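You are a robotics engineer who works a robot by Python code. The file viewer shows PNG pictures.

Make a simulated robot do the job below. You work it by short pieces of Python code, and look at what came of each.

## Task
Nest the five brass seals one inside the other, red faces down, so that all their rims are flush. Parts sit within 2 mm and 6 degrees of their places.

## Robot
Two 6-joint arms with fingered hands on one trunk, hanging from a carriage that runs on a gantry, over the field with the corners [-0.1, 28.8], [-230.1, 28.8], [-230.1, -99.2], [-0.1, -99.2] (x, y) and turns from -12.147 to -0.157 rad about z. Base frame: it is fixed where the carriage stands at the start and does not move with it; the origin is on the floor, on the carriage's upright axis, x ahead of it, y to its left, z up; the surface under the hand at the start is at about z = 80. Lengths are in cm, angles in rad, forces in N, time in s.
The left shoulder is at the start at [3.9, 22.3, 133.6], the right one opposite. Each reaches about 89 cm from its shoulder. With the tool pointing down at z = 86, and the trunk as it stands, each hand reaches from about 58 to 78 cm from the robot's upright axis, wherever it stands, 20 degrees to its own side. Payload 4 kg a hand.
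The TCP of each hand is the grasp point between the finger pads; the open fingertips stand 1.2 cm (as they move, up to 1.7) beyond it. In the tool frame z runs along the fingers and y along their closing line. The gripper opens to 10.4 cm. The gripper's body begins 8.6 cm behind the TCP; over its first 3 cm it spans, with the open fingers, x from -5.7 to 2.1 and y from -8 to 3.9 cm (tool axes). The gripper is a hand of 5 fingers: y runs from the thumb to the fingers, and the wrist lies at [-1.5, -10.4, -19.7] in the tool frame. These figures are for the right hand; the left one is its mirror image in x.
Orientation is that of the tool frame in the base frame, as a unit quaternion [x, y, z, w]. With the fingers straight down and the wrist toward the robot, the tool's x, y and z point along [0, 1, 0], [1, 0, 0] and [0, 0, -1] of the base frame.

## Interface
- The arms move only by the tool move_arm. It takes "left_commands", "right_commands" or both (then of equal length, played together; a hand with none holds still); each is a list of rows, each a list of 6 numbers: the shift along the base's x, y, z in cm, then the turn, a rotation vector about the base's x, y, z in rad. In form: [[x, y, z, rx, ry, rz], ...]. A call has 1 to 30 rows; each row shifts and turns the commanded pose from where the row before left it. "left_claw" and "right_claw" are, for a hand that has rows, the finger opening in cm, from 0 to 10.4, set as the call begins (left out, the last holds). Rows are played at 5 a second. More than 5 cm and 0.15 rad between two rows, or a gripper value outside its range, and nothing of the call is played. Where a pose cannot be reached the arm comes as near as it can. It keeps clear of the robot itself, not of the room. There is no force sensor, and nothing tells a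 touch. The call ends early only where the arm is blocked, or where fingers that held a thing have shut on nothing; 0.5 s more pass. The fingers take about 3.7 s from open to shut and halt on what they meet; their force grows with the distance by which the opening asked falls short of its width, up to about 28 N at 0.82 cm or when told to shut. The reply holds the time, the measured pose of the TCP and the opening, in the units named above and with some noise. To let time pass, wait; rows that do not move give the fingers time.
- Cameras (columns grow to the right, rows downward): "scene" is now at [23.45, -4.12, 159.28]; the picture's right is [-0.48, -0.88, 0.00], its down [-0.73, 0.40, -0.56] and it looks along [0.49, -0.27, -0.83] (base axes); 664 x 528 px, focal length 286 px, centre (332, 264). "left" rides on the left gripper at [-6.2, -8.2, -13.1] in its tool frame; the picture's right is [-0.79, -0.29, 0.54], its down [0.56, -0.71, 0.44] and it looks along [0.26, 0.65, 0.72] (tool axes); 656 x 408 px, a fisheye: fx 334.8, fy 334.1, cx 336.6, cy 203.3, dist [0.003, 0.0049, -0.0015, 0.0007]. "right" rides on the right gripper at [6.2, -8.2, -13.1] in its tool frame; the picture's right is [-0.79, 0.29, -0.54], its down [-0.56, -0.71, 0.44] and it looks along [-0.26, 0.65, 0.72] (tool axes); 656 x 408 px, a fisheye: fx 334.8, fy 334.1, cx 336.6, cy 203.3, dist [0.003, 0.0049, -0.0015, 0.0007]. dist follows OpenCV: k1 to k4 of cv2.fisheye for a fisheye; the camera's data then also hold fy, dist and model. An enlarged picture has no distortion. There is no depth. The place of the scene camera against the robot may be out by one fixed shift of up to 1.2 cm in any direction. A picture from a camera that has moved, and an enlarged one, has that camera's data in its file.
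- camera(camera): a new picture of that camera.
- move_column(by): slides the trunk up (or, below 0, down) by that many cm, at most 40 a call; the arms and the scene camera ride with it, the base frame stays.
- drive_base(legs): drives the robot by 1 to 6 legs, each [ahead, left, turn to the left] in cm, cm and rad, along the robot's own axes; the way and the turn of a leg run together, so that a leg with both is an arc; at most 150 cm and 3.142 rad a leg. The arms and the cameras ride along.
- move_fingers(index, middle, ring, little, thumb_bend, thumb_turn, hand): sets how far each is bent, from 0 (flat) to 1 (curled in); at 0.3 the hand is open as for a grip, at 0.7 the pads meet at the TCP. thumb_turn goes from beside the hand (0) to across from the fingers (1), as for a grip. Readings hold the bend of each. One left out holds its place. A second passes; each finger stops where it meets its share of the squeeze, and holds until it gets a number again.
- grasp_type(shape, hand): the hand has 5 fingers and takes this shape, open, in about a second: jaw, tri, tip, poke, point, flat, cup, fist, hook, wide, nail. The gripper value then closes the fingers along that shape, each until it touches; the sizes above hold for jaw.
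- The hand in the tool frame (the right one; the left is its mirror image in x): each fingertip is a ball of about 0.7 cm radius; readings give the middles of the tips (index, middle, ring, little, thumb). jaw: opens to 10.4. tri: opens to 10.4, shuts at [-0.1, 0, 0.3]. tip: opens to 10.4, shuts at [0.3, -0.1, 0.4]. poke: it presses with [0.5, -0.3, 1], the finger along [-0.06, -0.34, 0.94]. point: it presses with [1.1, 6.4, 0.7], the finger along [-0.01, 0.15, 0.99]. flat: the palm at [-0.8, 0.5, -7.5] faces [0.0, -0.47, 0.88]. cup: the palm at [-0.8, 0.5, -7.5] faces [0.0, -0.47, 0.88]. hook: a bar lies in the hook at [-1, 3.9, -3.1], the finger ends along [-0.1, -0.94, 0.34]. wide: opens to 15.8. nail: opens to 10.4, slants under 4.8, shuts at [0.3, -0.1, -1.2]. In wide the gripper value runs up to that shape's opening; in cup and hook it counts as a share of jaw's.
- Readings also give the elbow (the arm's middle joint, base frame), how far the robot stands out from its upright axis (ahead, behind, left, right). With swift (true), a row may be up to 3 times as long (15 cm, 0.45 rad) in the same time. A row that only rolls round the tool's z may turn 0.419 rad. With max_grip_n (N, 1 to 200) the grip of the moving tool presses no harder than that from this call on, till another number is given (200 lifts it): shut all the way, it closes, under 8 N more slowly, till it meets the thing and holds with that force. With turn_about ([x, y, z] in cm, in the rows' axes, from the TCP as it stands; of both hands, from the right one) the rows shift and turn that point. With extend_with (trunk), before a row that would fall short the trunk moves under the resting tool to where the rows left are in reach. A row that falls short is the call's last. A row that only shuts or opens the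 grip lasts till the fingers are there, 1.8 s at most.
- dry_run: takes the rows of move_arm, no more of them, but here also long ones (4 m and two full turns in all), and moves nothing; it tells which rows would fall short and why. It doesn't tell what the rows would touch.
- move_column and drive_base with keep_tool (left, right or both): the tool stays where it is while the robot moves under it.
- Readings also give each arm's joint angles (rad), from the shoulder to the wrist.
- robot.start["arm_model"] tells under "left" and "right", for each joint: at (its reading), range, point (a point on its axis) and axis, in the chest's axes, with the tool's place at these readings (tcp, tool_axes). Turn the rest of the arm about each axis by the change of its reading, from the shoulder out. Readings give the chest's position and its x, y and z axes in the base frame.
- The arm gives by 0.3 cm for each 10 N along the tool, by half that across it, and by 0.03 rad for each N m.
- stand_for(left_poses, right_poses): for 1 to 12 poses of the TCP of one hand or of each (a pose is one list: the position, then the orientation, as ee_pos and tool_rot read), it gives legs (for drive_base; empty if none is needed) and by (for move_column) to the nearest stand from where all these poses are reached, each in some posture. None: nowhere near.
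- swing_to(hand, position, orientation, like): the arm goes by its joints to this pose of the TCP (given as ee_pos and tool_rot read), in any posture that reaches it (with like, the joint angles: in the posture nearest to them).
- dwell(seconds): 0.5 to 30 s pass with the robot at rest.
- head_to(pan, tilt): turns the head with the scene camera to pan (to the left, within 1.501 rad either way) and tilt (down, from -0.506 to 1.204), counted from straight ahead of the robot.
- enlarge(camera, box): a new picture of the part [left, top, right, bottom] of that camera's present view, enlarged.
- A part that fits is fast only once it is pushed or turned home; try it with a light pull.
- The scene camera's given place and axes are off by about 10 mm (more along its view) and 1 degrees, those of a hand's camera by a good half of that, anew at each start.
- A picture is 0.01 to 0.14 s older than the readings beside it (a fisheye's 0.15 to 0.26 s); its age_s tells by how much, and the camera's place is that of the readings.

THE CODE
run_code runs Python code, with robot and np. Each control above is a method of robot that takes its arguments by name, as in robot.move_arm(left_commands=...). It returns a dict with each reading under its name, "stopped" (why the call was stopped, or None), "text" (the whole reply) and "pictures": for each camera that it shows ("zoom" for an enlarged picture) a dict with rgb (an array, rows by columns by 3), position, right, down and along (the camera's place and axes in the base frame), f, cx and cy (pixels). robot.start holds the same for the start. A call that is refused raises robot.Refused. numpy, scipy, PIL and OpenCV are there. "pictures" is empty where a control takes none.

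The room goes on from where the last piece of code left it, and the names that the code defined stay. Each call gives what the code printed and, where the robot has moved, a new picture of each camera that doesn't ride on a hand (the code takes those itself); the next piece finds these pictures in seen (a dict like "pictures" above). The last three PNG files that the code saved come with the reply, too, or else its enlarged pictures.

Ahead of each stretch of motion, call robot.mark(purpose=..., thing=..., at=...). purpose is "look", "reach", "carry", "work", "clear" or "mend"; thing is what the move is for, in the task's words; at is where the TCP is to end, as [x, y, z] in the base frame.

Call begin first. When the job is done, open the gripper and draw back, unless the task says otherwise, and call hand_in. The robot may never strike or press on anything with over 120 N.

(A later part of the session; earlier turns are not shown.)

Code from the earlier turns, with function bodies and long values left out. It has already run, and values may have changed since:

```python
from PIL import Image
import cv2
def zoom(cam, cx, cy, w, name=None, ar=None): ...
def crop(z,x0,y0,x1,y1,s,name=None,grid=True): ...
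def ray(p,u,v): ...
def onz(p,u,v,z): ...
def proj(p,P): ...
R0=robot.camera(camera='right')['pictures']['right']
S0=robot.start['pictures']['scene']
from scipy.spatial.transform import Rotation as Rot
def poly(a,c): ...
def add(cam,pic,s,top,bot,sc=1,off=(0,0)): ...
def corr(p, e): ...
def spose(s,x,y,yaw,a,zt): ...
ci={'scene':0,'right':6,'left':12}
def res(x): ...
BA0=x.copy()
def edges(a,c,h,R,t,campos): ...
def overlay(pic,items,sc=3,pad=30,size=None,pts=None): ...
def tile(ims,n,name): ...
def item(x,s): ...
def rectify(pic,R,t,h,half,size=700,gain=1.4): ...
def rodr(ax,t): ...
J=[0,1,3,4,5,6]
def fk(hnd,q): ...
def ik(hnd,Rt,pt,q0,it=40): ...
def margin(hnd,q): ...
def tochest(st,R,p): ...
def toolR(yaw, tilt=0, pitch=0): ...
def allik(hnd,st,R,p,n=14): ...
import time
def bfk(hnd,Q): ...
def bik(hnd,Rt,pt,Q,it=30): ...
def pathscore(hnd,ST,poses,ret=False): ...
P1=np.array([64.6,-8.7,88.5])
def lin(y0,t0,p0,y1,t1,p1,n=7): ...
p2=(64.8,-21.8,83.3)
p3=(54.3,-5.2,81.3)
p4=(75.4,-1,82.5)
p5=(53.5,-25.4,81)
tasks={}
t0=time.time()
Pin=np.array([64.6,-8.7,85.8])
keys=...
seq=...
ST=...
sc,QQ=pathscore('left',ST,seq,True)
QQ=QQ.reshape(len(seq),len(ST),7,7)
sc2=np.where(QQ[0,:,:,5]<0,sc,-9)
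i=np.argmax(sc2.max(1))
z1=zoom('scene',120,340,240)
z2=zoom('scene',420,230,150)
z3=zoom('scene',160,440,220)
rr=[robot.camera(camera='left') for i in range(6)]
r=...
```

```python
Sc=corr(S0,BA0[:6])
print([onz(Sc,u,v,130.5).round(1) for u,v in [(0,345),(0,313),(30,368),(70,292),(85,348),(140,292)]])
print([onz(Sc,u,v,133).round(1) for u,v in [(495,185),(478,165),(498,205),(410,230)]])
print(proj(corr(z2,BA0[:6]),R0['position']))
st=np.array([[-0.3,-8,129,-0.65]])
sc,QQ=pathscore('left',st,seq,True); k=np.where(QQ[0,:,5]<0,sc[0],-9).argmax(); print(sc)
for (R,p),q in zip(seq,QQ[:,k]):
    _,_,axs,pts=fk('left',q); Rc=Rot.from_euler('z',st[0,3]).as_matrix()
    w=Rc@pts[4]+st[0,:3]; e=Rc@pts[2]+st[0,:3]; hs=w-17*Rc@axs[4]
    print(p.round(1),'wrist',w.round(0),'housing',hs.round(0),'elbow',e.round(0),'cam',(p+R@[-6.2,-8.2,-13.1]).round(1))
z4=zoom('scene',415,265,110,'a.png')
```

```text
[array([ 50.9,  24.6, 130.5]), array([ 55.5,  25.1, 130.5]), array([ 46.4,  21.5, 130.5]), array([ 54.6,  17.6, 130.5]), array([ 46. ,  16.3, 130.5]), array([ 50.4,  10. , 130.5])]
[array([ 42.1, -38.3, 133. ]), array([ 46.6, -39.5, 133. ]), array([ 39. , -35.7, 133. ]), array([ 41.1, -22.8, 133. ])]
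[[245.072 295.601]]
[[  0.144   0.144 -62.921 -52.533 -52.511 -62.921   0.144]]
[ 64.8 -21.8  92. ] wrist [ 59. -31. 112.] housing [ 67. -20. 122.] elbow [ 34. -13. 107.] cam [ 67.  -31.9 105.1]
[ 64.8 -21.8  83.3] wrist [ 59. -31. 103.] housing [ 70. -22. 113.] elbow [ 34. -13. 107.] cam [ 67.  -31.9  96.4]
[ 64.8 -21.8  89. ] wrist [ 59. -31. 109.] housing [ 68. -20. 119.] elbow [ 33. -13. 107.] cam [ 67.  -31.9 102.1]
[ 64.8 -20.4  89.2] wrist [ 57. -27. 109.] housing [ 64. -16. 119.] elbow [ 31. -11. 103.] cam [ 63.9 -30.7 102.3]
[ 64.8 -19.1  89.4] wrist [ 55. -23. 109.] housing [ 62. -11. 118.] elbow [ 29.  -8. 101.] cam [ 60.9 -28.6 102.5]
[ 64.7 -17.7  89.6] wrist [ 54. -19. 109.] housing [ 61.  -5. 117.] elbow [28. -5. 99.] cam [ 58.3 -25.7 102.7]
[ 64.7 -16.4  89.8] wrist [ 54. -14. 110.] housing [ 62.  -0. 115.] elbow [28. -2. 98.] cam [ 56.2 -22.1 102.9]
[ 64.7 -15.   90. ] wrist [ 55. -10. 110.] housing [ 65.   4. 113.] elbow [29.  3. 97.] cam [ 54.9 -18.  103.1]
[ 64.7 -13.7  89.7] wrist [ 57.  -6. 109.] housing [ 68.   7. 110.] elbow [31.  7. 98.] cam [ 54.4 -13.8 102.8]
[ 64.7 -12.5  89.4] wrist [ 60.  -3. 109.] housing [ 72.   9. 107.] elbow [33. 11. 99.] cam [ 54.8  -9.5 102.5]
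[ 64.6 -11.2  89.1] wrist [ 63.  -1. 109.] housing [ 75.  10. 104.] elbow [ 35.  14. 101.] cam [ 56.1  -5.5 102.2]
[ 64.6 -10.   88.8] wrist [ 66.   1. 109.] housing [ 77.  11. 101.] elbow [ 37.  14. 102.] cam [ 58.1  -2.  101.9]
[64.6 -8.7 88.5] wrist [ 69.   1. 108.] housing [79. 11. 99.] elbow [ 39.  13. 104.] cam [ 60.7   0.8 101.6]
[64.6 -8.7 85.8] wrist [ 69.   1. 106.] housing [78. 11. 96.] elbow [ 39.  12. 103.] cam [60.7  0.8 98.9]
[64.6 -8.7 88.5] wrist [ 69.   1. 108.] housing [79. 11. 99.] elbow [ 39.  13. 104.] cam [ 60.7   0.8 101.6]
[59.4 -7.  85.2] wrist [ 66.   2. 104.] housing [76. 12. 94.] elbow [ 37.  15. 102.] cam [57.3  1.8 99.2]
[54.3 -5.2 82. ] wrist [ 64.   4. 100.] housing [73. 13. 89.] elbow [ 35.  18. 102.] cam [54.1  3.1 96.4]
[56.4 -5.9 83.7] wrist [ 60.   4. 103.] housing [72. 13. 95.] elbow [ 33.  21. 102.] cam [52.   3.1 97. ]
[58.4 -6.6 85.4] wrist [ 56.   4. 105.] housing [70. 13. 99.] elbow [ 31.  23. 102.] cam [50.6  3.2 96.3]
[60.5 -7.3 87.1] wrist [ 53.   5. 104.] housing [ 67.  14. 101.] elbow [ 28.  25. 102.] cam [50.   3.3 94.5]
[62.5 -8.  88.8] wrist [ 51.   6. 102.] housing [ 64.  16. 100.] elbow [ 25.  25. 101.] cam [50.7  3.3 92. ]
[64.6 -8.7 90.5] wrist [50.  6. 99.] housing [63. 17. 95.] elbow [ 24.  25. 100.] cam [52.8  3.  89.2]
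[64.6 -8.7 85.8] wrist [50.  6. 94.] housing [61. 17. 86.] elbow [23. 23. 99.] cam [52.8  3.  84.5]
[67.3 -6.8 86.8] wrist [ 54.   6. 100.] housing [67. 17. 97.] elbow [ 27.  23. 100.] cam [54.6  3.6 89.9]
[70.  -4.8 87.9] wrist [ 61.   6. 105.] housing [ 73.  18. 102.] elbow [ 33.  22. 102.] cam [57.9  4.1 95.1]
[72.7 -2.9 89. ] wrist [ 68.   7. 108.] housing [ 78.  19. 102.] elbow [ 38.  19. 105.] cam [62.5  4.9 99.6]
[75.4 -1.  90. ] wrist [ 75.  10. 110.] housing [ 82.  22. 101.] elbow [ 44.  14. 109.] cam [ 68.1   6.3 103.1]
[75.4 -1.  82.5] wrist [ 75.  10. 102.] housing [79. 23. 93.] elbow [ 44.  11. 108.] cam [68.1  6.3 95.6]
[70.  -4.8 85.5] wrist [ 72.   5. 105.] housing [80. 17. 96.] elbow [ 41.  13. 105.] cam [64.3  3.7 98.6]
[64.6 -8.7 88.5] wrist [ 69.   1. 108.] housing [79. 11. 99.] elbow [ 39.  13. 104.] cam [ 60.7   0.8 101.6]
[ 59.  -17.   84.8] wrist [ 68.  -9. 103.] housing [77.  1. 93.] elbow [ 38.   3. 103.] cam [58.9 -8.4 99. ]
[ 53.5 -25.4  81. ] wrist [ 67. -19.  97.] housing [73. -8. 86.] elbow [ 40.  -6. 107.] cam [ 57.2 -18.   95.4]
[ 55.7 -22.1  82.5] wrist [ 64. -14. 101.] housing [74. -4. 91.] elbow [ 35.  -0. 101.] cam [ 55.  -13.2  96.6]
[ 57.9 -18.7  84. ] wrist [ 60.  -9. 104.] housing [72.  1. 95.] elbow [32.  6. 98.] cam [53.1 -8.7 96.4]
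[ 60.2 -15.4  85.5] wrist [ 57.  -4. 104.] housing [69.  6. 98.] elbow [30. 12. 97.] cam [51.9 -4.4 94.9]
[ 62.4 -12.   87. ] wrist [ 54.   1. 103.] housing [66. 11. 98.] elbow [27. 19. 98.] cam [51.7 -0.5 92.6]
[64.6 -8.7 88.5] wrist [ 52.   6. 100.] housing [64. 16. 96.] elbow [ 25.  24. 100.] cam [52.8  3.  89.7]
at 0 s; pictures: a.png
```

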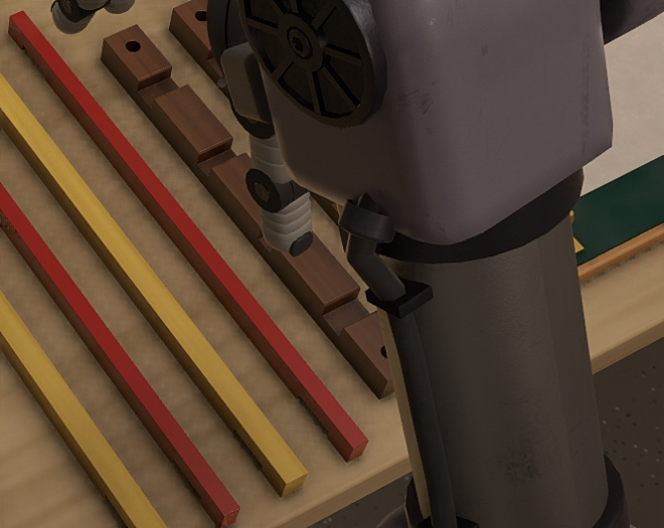

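```python
def show(r):
    print({k:r[k] for k in ('stopped','time','left_ee_pos','left_tool_rot','left_grip_width','left_shape','left_bend','left_fingertips','left_joint angles','chest position','robot x, y, heading') if k in r})
robot.mark(purpose='reach',thing='second largest brass seal',at=[64.8,-21.8,83.5])
r=robot.drive_base(legs=[[-0.1,-8,0],[0,0,-0.65]]); print(r['text'])
if not r['stopped']:
    r=robot.move_column(by=-4.5); show(r)
    r=robot.head_to(pan=0.75,tilt=1.0); show(r); print(r['pictures'].keys())
last=r
L1=robot.camera(camera='left')['pictures']['left']; Image.fromarray(cv2.resize(L1['rgb'],None,fx=2,fy=2)).save('a.png')
```

```text
time: 2.9
left_ee_pos: [59.64, -29.2, 110.73]
left_tool_rot: [0.894, 0.449, 0.0, 0.001]
left_grip_width: 10.4
left_shape: jaw
left_bend: [0.3, 0.3, 0.3, 0.3, 0.3, 0.98]
left_fingertips: [[-1.13, 5.82, 0.29], [0.98, 5.88, 0.39], [3.17, 5.91, -0.01], [5.54, 5.47, -1.81], [0.0, -5.87, 0.19]]
left_joint angles: [0.686, -0.257, 0.0, 1.719, -0.262, -1.756, -0.038]
left_elbow: [29.98, -13.41, 109.87]
right_ee_pos: [23.53, -64.79, 113.13]
right_tool_rot: [0.894, 0.449, 0.0, 0.0]
right_grip_width: 10.34
right_shape: jaw
right_bend: [0.3, 0.3, 0.3, 0.3, 0.3, 0.98]
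right_fingertips: [[1.09, 5.77, 0.31], [-1.0, 5.85, 0.42], [-3.13, 5.89, 0.09], [-5.57, 5.45, -1.8], [-0.01, -5.98, 0.22]]
right_joint angles: [0.569, 0.204, 0.0, 2.087, 0.223, -1.998, 0.112]
right_elbow: [1.96, -46.47, 106.74]
trunk travel left (down, up): [-50.9, 29.1]
robot x, y, heading: [-0.19, -8.03, -0.637]
stands out: [68.3, 9.4, 29.1, 37.7]
chest position: [-0.25, -7.95, 133.67]
chest axes: [[0.8024, -0.5968, 0.0], [0.5968, 0.8024, 0.0001], [-0.0001, -0.0001, 1.0]]
head pan, tilt: [-0.499, 0.977]
{'stopped': None, 'time': 4.1, 'left_ee_pos': [59.62, -29.23, 106.2], 'left_tool_rot': [0.894, 0.449, 0.0, 0.0], 'left_grip_width': 10.4, 'left_shape': 'jaw', 'left_bend': [0.3, 0.3, 0.3, 0.3, 0.3, 0.98], 'left_fingertips': [[-1.13, 5.82, 0.29], [0.98, 5.88, 0.39], [3.17, 5.91, -0.01], [5.54, 5.47, -1.81], [0.0, -5.87, 0.19]], 'left_joint angles': [0.686, -0.257, 0.0, 1.719, -0.262, -1.754, -0.038], 'chest position': [-0.35, -8.0, 129.2], 'robot x, y, heading': [-0.19, -8.04, -0.638]}
{'stopped': None, 'time': 5.9, 'left_ee_pos': [59.6, -29.22, 106.16], 'left_tool_rot': [0.893, 0.449, 0.0, 0.0], 'left_grip_width': 10.4, 'left_shape': 'jaw', 'left_bend': [0.3, 0.3, 0.3, 0.3, 0.3, 0.98], 'left_fingertips': [[-1.13, 5.82, 0.29], [0.98, 5.88, 0.39], [3.17, 5.91, -0.01], [5.54, 5.47, -1.81], [0.0, -5.87, 0.19]], 'left_joint angles': [0.684, -0.258, 0.0, 1.719, -0.262, -1.754, -0.038], 'chest position': [-0.36, -8.0, 129.2], 'robot x, y, heading': [-0.19, -8.04, -0.638]}
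dict_keys([])
at 6 s; pictures: scene, a.png
```

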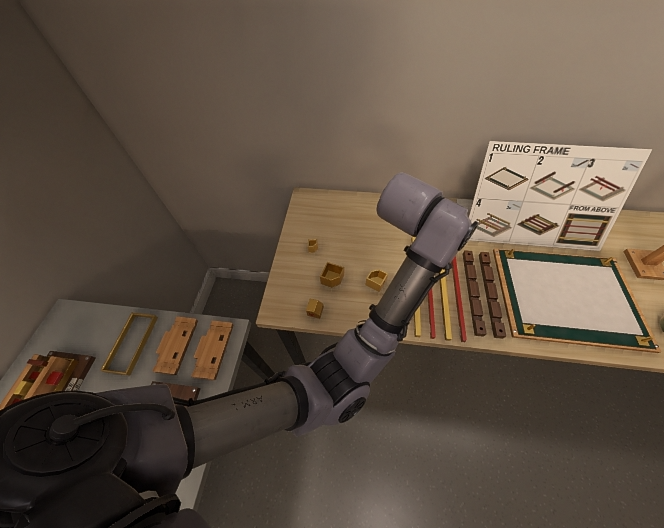

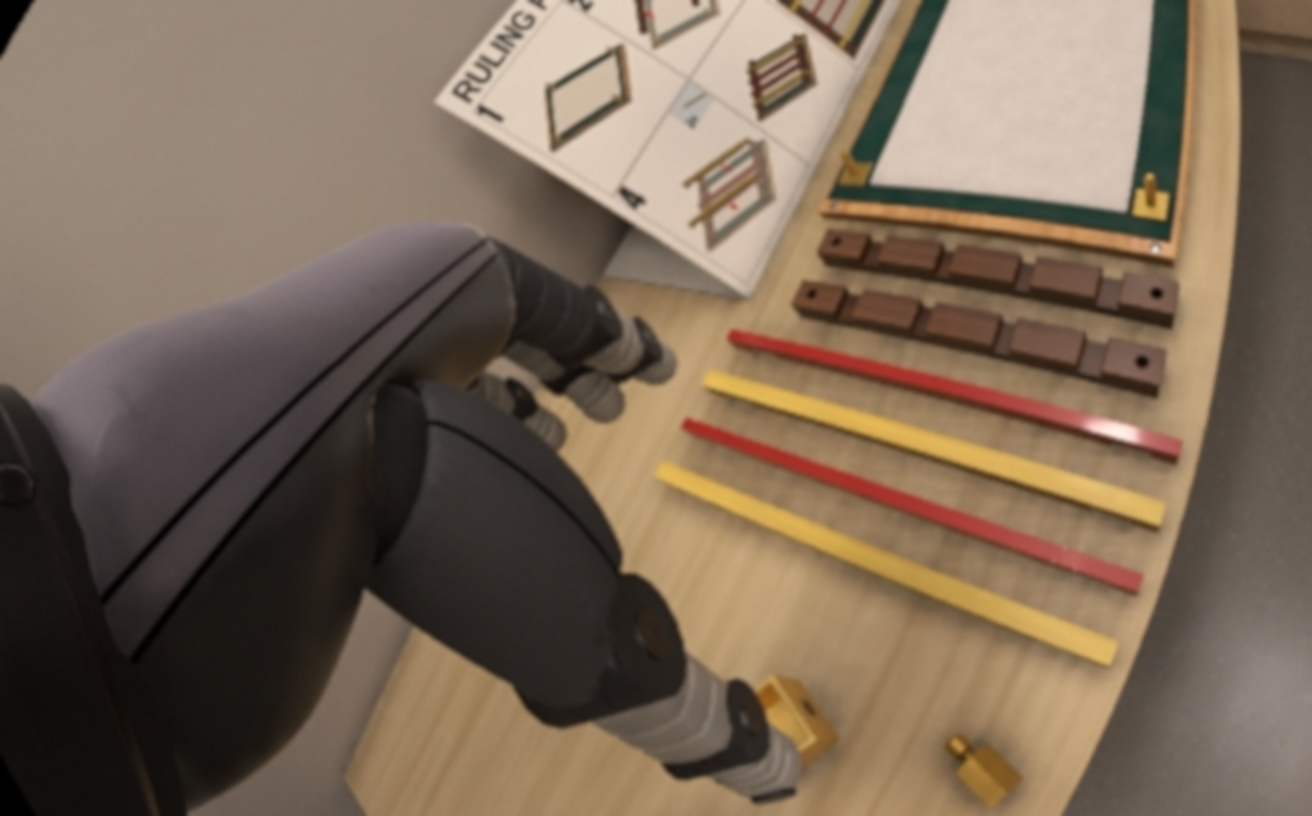

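```python
from scipy.ndimage import map_coordinates, gaussian_filter
from scipy.spatial.transform import Slerp
DIM={s:list(v) for s,v in zip(range(1,6),[(5.53,1.98,4.5),(4.68,1.73,4.1),(3.83,1.48,3.7),(2.98,1.23,3.3),(2.13,0.98,2.9)])}
POSE={s:item(BA0,s)[3:] for s in range(1,6)}
CE={c:BA0[ci[c]:ci[c]+6].copy() for c in ci}
def look(cam,P,w=None,rad=4.5):
    base=robot.camera(camera=cam)['pictures'][cam]; H,W=base['rgb'].shape[:2]
    pc=corr(base,CE[cam]); u,v=proj(pc,P)[0]
    if not(-10<u<W+10 and -10<v<H+10): return None
    if w is None: w=max(110,2*rad*base['f']/np.linalg.norm(P-pc['position']))
    h=w*(528/664 if cam=='scene' else 1); h=min(h,H); w=min(w,W)
    u=np.clip(u,w/2,W-w/2); v=np.clip(v,h/2,H-h/2)
    return robot.enlarge(camera=cam,box=[float(max(0,u-w/2)),float(max(0,v-h/2)),float(min(W,u+w/2)),float(min(H,v+h/2))])['pictures']['zoom']
def ctr(s): R,t=POSE[s]; return t+R[:,2]*DIM[s][2]/2
def it_(s): return (*DIM[s],*POSE[s])
def tcp(r): return Rot.from_quat(r['left_tool_rot']).as_matrix(),np.array(r['left_ee_pos'])
def rows_for(way,vmax=3.5,wmax=0.14,smooth=1,nmin=2):
    # way: list of (R,p[,vmax]); flowing path, eased at both ends
    Ps=np.array([w[1] for w in way],float); Rs=Rot.from_matrix([w[0] for w in way])
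    d=[max(np.linalg.norm(Ps[i+1]-Ps[i])/(way[i+1][2] if len(way[i+1])>2 else vmax),(Rs[i+1]*Rs[i].inv()).magnitude()/wmax,1e-3) for i in range(len(way)-1)]
    T=np.r_[0,np.cumsum(d)]; n=max(nmin,int(np.ceil(T[-1]+1.0)))
    sp=np.ones(n); sp[0]=0.6; sp[-1]=0.4; s=np.r_[0,np.cumsum(sp)]; s=np.minimum(s/s[-1]*T[-1],T[-1])
    P=np.c_[[np.interp(s,T,Ps[:,k]) for k in range(3)]].T; Q=Slerp(T,Rs)(s)
    return [np.r_[P[i+1]-P[i],(Q[i+1]*Q[i].inv()).as_rotvec()].round(5).tolist() for i in range(n)]
def go(way,claw=None,dry=False,**kw):
    global last
    ex={k:kw.pop(k) for k in list(kw) if k in('max_grip_n',)}
    rows=rows_for([tcp(last)]+way,**kw)
    if dry: print(len(rows),robot.dry_run(left_commands=rows[:30])['text']); return
    for i in range(0,len(rows),30):
        if claw is not None and i==0: ex['left_claw']=claw
        last=robot.move_arm(left_commands=rows[i:i+30],**ex); ex={}
        if last['stopped']: print(last['text']); break
    show(last); R,p=tcp(last); print('rows',len(rows),'err',p-way[-1][1],np.degrees(Rot.from_matrix(R@way[-1][0].T).as_rotvec()))
    return last
V1=[]
for cam,ss in (('scene',(1,2,3,4)),('left',(2,5)),('right',(1,2,3,4,5))):
    for s in ss:
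        z=look(cam,ctr(s))
        if z is not None: V1.append((cam,z,s))
tile([overlay(corr(p,CE[c]),[it_(s)],size=400,pad=50) for c,p,s in V1],4,'a.png')
print([(c,s) for c,p,s in V1])
R2,t2=POSE[2]; g2=t2+R2@[-0.6,0,0]
go([(toolR(64.85),np.r_[g2[:2],89.5])],dry=True)
```

```text
[('scene', 1), ('scene', 2), ('scene', 3), ('scene', 4), ('left', 2), ('left', 5)]
14 every row is in reach
left fingertips at the last pose, as now bent (base frame): [[67.8, -16.7, 89.3], [65.9, -15.7, 89.2], [64.0, -14.8, 89.6], [61.7, -14.2, 91.4], [61.8, -26.8, 89.4]]
at 6 s; pictures: scene, a.png
```

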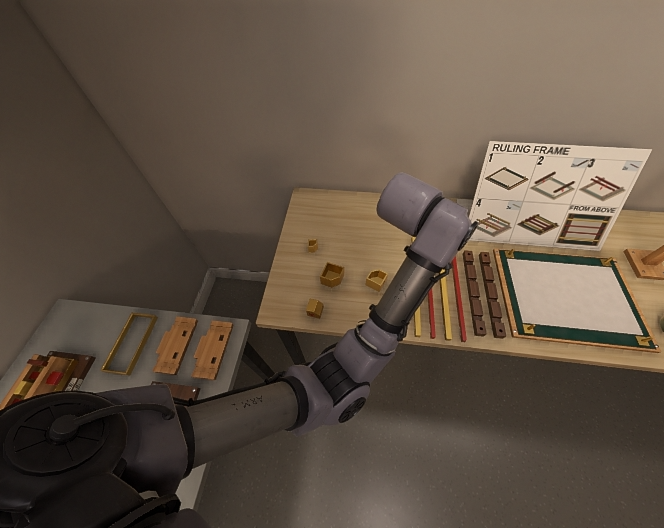

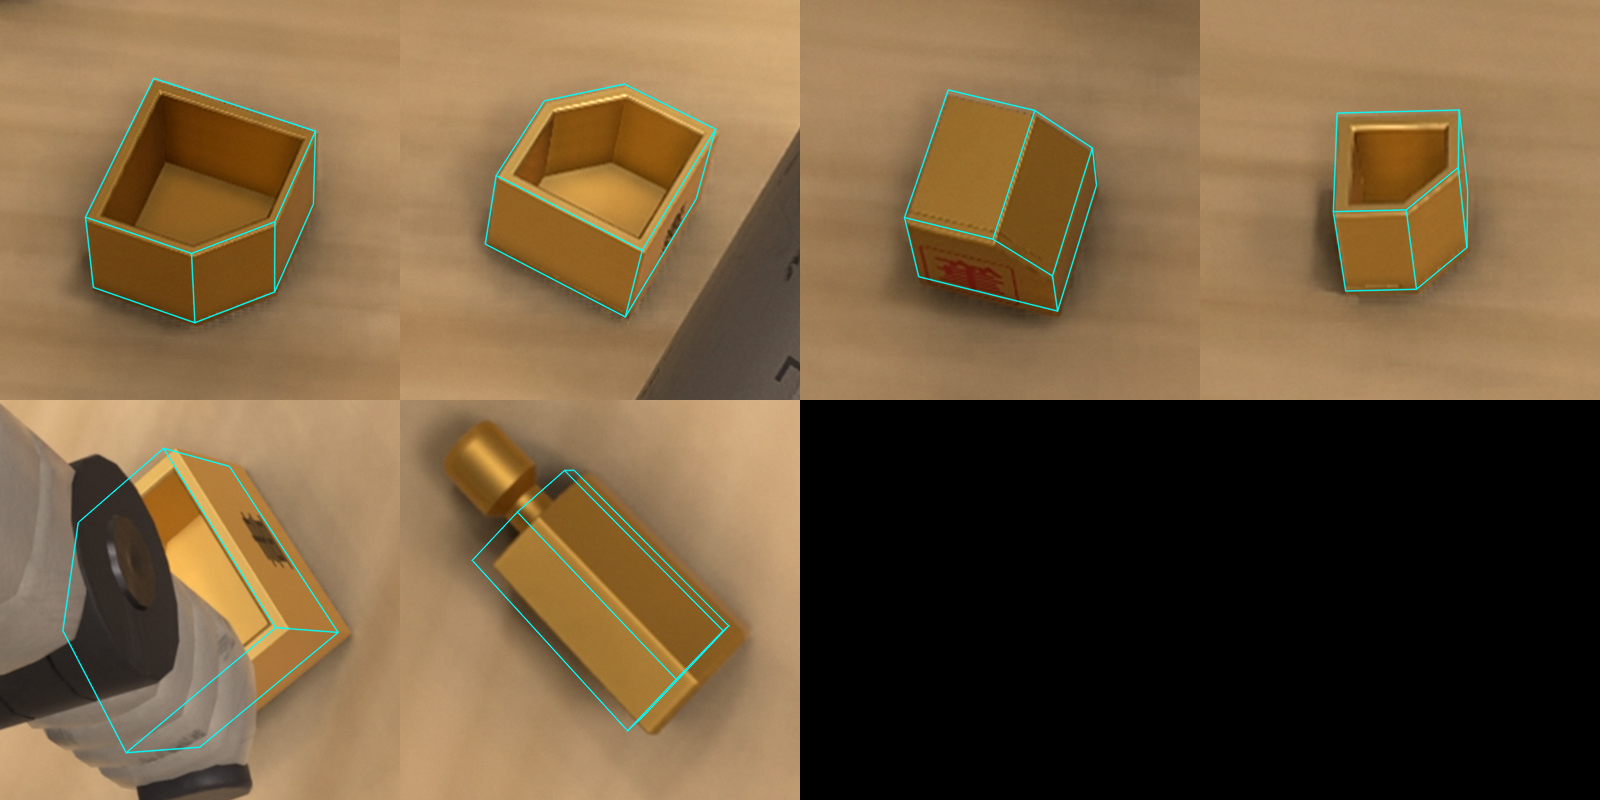

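```python
robot.mark(purpose='reach',thing='second largest brass seal',at=[float(g2[0]),float(g2[1]),83.5])
last=robot.grasp_type(shape='tri',hand='left'); show(last)
go([(toolR(64.85),np.r_[g2[:2],88.5])],claw=7.2)
L2=robot.camera(camera='left')['pictures']['left']; Image.fromarray(cv2.resize(L2['rgb'],None,fx=2,fy=2)).save('b.png')
V2=[]
for cam,ss in (('left',(1,2,3,4,5)),):
    for s in ss:
        z=look(cam,ctr(s))
        if z is not None: V2.append((cam,z,s))
tile([overlay(corr(p,CE[c]),[it_(s)],size=500,pad=70) for c,p,s in V2],3,'a.png')
```

```text
{'stopped': None, 'time': 6.8, 'left_ee_pos': [59.6, -29.21, 106.16], 'left_tool_rot': [0.893, 0.449, 0.0, 0.0], 'left_grip_width': 10.41, 'left_shape': 'tri', 'left_bend': [0.3, 0.3, 0.92, 0.92, 0.3, 0.98], 'left_fingertips': [[-1.13, 5.82, 0.29], [0.98, 5.88, 0.39], [2.61, -0.83, -5.0], [4.19, -1.15, -5.48], [0.0, -5.87, 0.19]], 'left_joint angles': [0.684, -0.258, 0.0, 1.719, -0.262, -1.754, -0.038], 'chest position': [-0.36, -7.99, 129.2], 'robot x, y, heading': [-0.19, -8.03, -0.638]}
{'stopped': None, 'time': 8.3, 'left_ee_pos': [60.79, -27.12, 101.32], 'left_tool_rot': [0.756, 0.654, 0.0, -0.001], 'left_grip_width': 6.95, 'left_shape': 'tri', 'left_bend': [0.43, 0.43, 0.95, 0.96, 0.44, 0.99], 'left_fingertips': [[-0.86, 4.2, 0.35], [0.95, 4.25, 0.42], [2.67, -0.68, -5.4], [4.23, -1.01, -6.17], [-0.05, -4.33, 0.33]], 'left_joint angles': [0.599, -0.302, 0.0, 1.604, -0.595, -1.614, 0.382], 'chest position': [-0.37, -7.99, 129.2], 'robot x, y, heading': [-0.19, -8.04, -0.638]}
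rows 14 err [-3.505 -5.548 12.82 ] [  0.027   0.12  -73.125]
at 8 s; pictures: scene, b.png, a.png
```

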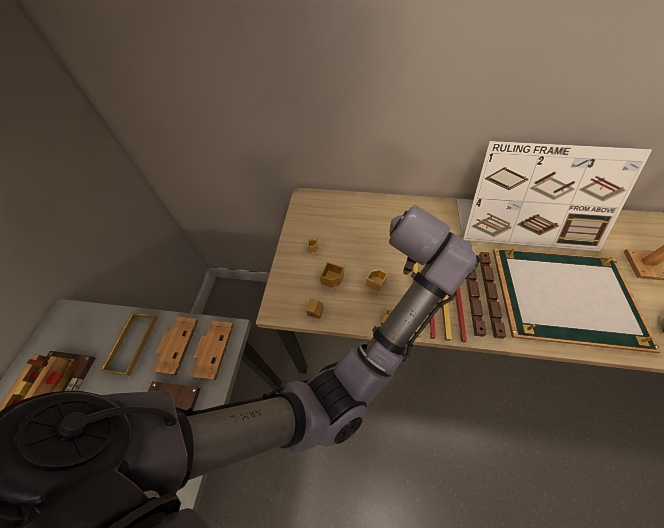

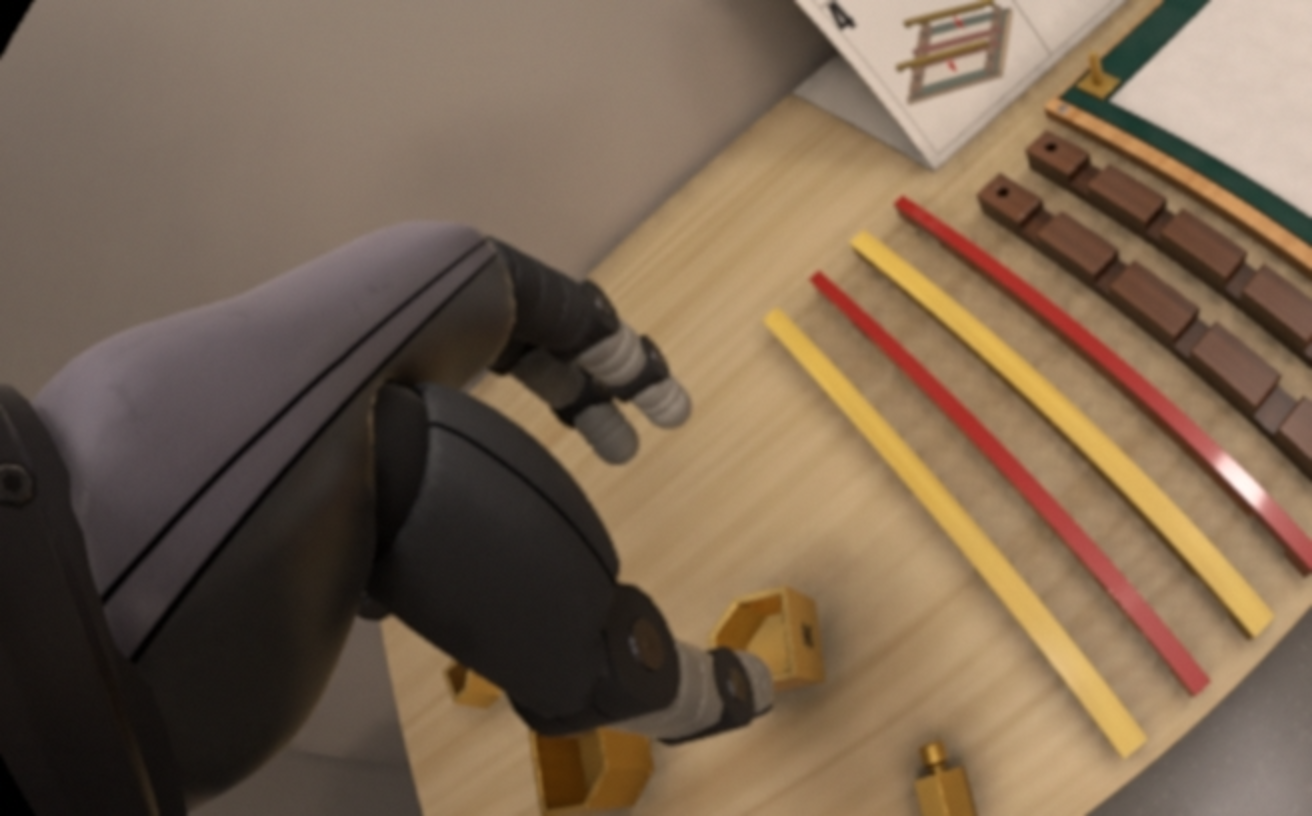

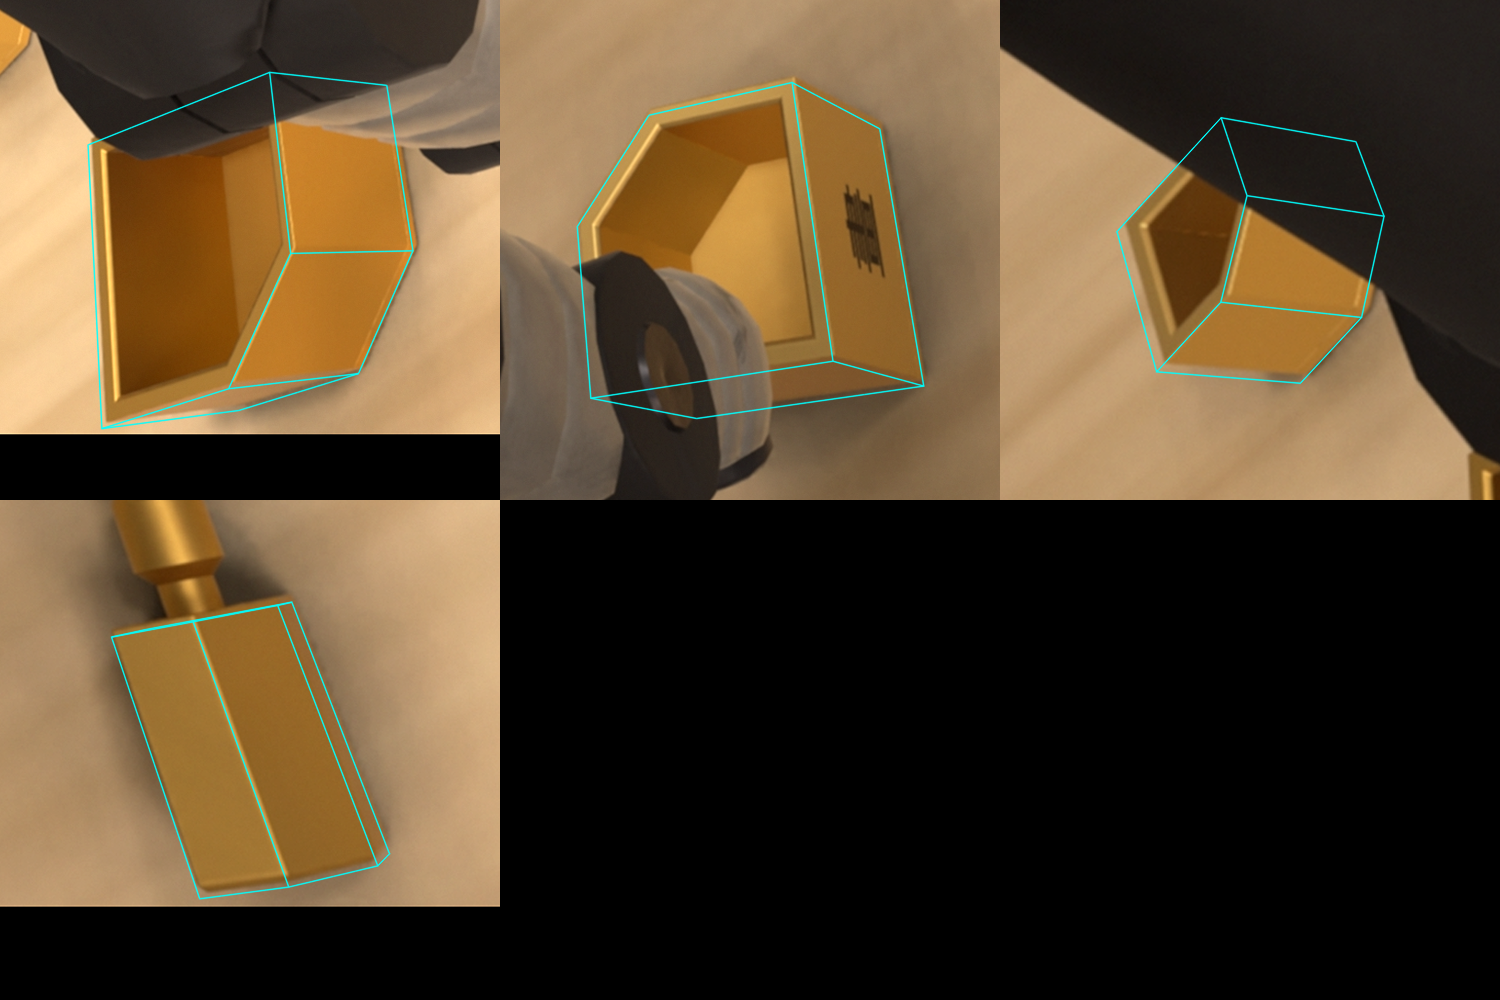

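```python
print(last['text'])
go([(toolR(64.85),np.r_[g2[:2],88.5])],dry=True)
```

```text
time: 8.3
left_ee_pos: [60.79, -27.12, 101.32]
left_tool_rot: [0.756, 0.654, 0.0, -0.001]
left_grip_width: 6.95
left_shape: tri
left_bend: [0.43, 0.43, 0.95, 0.96, 0.44, 0.99]
left_fingertips: [[-0.86, 4.2, 0.35], [0.95, 4.25, 0.42], [2.67, -0.68, -5.4], [4.23, -1.01, -6.17], [-0.05, -4.33, 0.33]]
left_joint angles: [0.599, -0.302, 0.0, 1.604, -0.595, -1.614, 0.382]
left_elbow: [26.98, -12.95, 103.7]
left hand out of reach, approached as far as the arm can: row 5 (row 5: the arm would meet the robot's body; short by 1.4 cm and 0.122 rad)
right_ee_pos: [23.38, -64.75, 108.69]
right_tool_rot: [0.894, 0.449, 0.0, 0.0]
right_grip_width: 10.34
right_shape: jaw
right_bend: [0.3, 0.3, 0.3, 0.3, 0.3, 0.98]
right_fingertips: [[1.09, 5.77, 0.31], [-1.0, 5.85, 0.42], [-3.13, 5.89, 0.09], [-5.57, 5.45, -1.8], [-0.01, -5.98, 0.22]]
right_joint angles: [0.569, 0.204, 0.0, 2.086, 0.223, -1.997, 0.11]
right_elbow: [2.11, -46.46, 102.43]
left joints allow a turn about the tool's z of: [1.92, 0.0]
trunk travel left (down, up): [-46.4, 33.6]
robot x, y, heading: [-0.19, -8.04, -0.638]
stands out: [66.6, 9.4, 29.2, 37.7]
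chest position: [-0.37, -7.99, 129.2]
chest axes: [[0.8021, -0.5971, 0.0], [0.5971, 0.8021, 0.0], [0.0001, 0.0, 1.0]]
head pan, tilt: [0.752, 0.998]
11 left hand would fall short: row 1, 2, 3, 4, 5, 6, 7, 8, 9, 10, 11 (row 1: the arm would meet the robot's body; short by 0.8 cm and 0.07 rad; another posture of the arm reaches the last pose; with extend_with the robot looks for a place from which the rows are in reach)
left fingertips at the last pose, as now bent (base frame): [[67.0, -18.1, 88.2], [65.3, -17.2, 88.2], [61.7, -21.0, 94.0], [60.2, -20.6, 94.7], [62.5, -25.4, 88.2]]
at 8 s; pictures: scene
```

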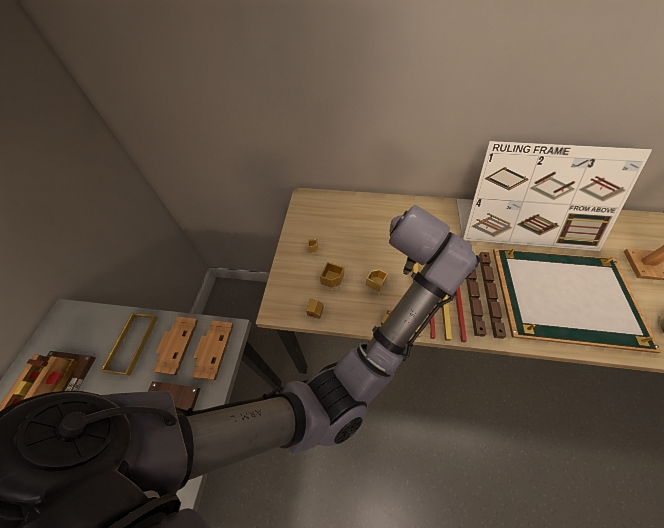

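```python
def stand(): return np.r_[last['chest position'],last['robot x, y, heading'][2]]
def check(way,start=None,q=None,pr=True,**kw):
    R,p=start or tcp(last); rows=rows_for([(R,p)]+way,**kw); q=np.array(last['left_joint angles']) if q is None else q; out=[]
    for r in rows:
        p=p+r[:3]; R=Rot.from_rotvec(r[3:]).as_matrix()@R
        q,e=ik('left',*tochest(stand(),R,p),q); out.append(np.r_[p,q[J],e])
    if pr: print(np.array(out).round(2))
    return q
way=[(toolR(0),np.r_[63.5,-21.5,98.5]),(toolR(64.85),np.r_[g2[:2],88.5])]
check(way); go(way,dry=True)
```

```text
[[ 61.55 -25.55 100.53   0.58  -0.27   1.61  -0.58  -1.61   0.42   0.  ]
 [ 62.81 -22.92  99.21   0.55  -0.2    1.62  -0.55  -1.61   0.48   0.  ]
 [ 63.54 -21.5   97.98   0.54  -0.18   1.59  -0.57  -1.61   0.57   0.  ]
 [ 63.63 -21.51  96.86   0.54  -0.19   1.53  -0.65  -1.6    0.71   0.  ]
 [ 63.72 -21.52  95.73   0.55  -0.2    1.46  -0.71  -1.61   0.85   0.  ]
 [ 63.81 -21.53  94.6    0.57  -0.2    1.38  -0.76  -1.63   0.99   0.  ]
 [ 63.9  -21.54  93.47   0.59  -0.2    1.3   -0.79  -1.65   1.14   0.  ]
 [ 63.99 -21.54  92.34   0.62  -0.2    1.21  -0.81  -1.68   1.29   0.  ]
 [ 64.08 -21.55  91.21   0.65  -0.2    1.11  -0.81  -1.72   1.44   0.  ]
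 [ 64.17 -21.56  90.08   0.69  -0.19   1.    -0.8   -1.75   1.59   0.  ]
 [ 64.26 -21.57  88.95   0.73  -0.18   0.89  -0.77  -1.78   1.75   0.  ]
 [ 64.29 -21.57  88.5    0.76  -0.18   0.84  -0.76  -1.79   1.81   0.  ]]
12 every row is in reach
left fingertips at the last pose, as now bent (base frame): [[67.0, -18.0, 88.1], [65.4, -17.1, 88.1], [61.7, -21.0, 94.0], [60.2, -20.6, 94.7], [62.6, -25.3, 88.2]]
at 8 s; pictures: scene
```

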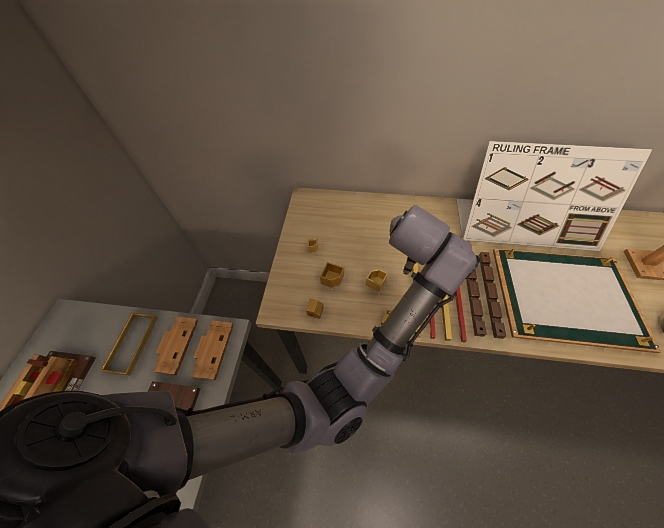

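```python
go(way)
if 'out of reach' in last['text']: print(last['text'])
L3=robot.camera(camera='left')['pictures']['left']; Image.fromarray(cv2.resize(L3['rgb'],None,fx=2,fy=2)).save('b.png')
def looks(spec):
    V=[]
    for cam,ss in spec:
        for s in ss:
            z=look(cam,ctr(s))
            if z is not None: V.append((cam,z,s))
    return V
V3=looks([('left',(1,2,3,4,5)),('scene',(1,2,3,4,5))])
tile([overlay(corr(p,CE[c]),[it_(s)],size=450,pad=50) for c,p,s in V3],4,'a.png');print([(c,s) for c,p,s in V3])
```

```text
{'stopped': None, 'time': 11.2, 'left_ee_pos': [64.39, -21.35, 88.7], 'left_tool_rot': [0.22, 0.975, 0.004, 0.001], 'left_grip_width': 7.13, 'left_shape': 'tri', 'left_bend': [0.43, 0.42, 0.95, 0.96, 0.42, 0.99], 'left_fingertips': [[-0.89, 4.24, 0.39], [0.95, 4.25, 0.42], [2.67, -0.68, -5.4], [4.23, -1.01, -6.17], [0.05, -4.41, 0.3]], 'left_joint angles': [0.75, -0.18, 0.0, 0.85, -0.766, -1.789, 1.801], 'chest position': [-0.36, -8.0, 129.2], 'robot x, y, heading': [-0.19, -8.03, -0.638]}
rows 12 err [0.095 0.222 0.2  ] [ 0.423 -0.212 -0.281]
[('left', 1), ('left', 2), ('left', 3), ('left', 4), ('scene', 1), ('scene', 2), ('scene', 3), ('scene', 4), ('scene', 5)]
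at 11 s; pictures: scene, b.png, a.png
```

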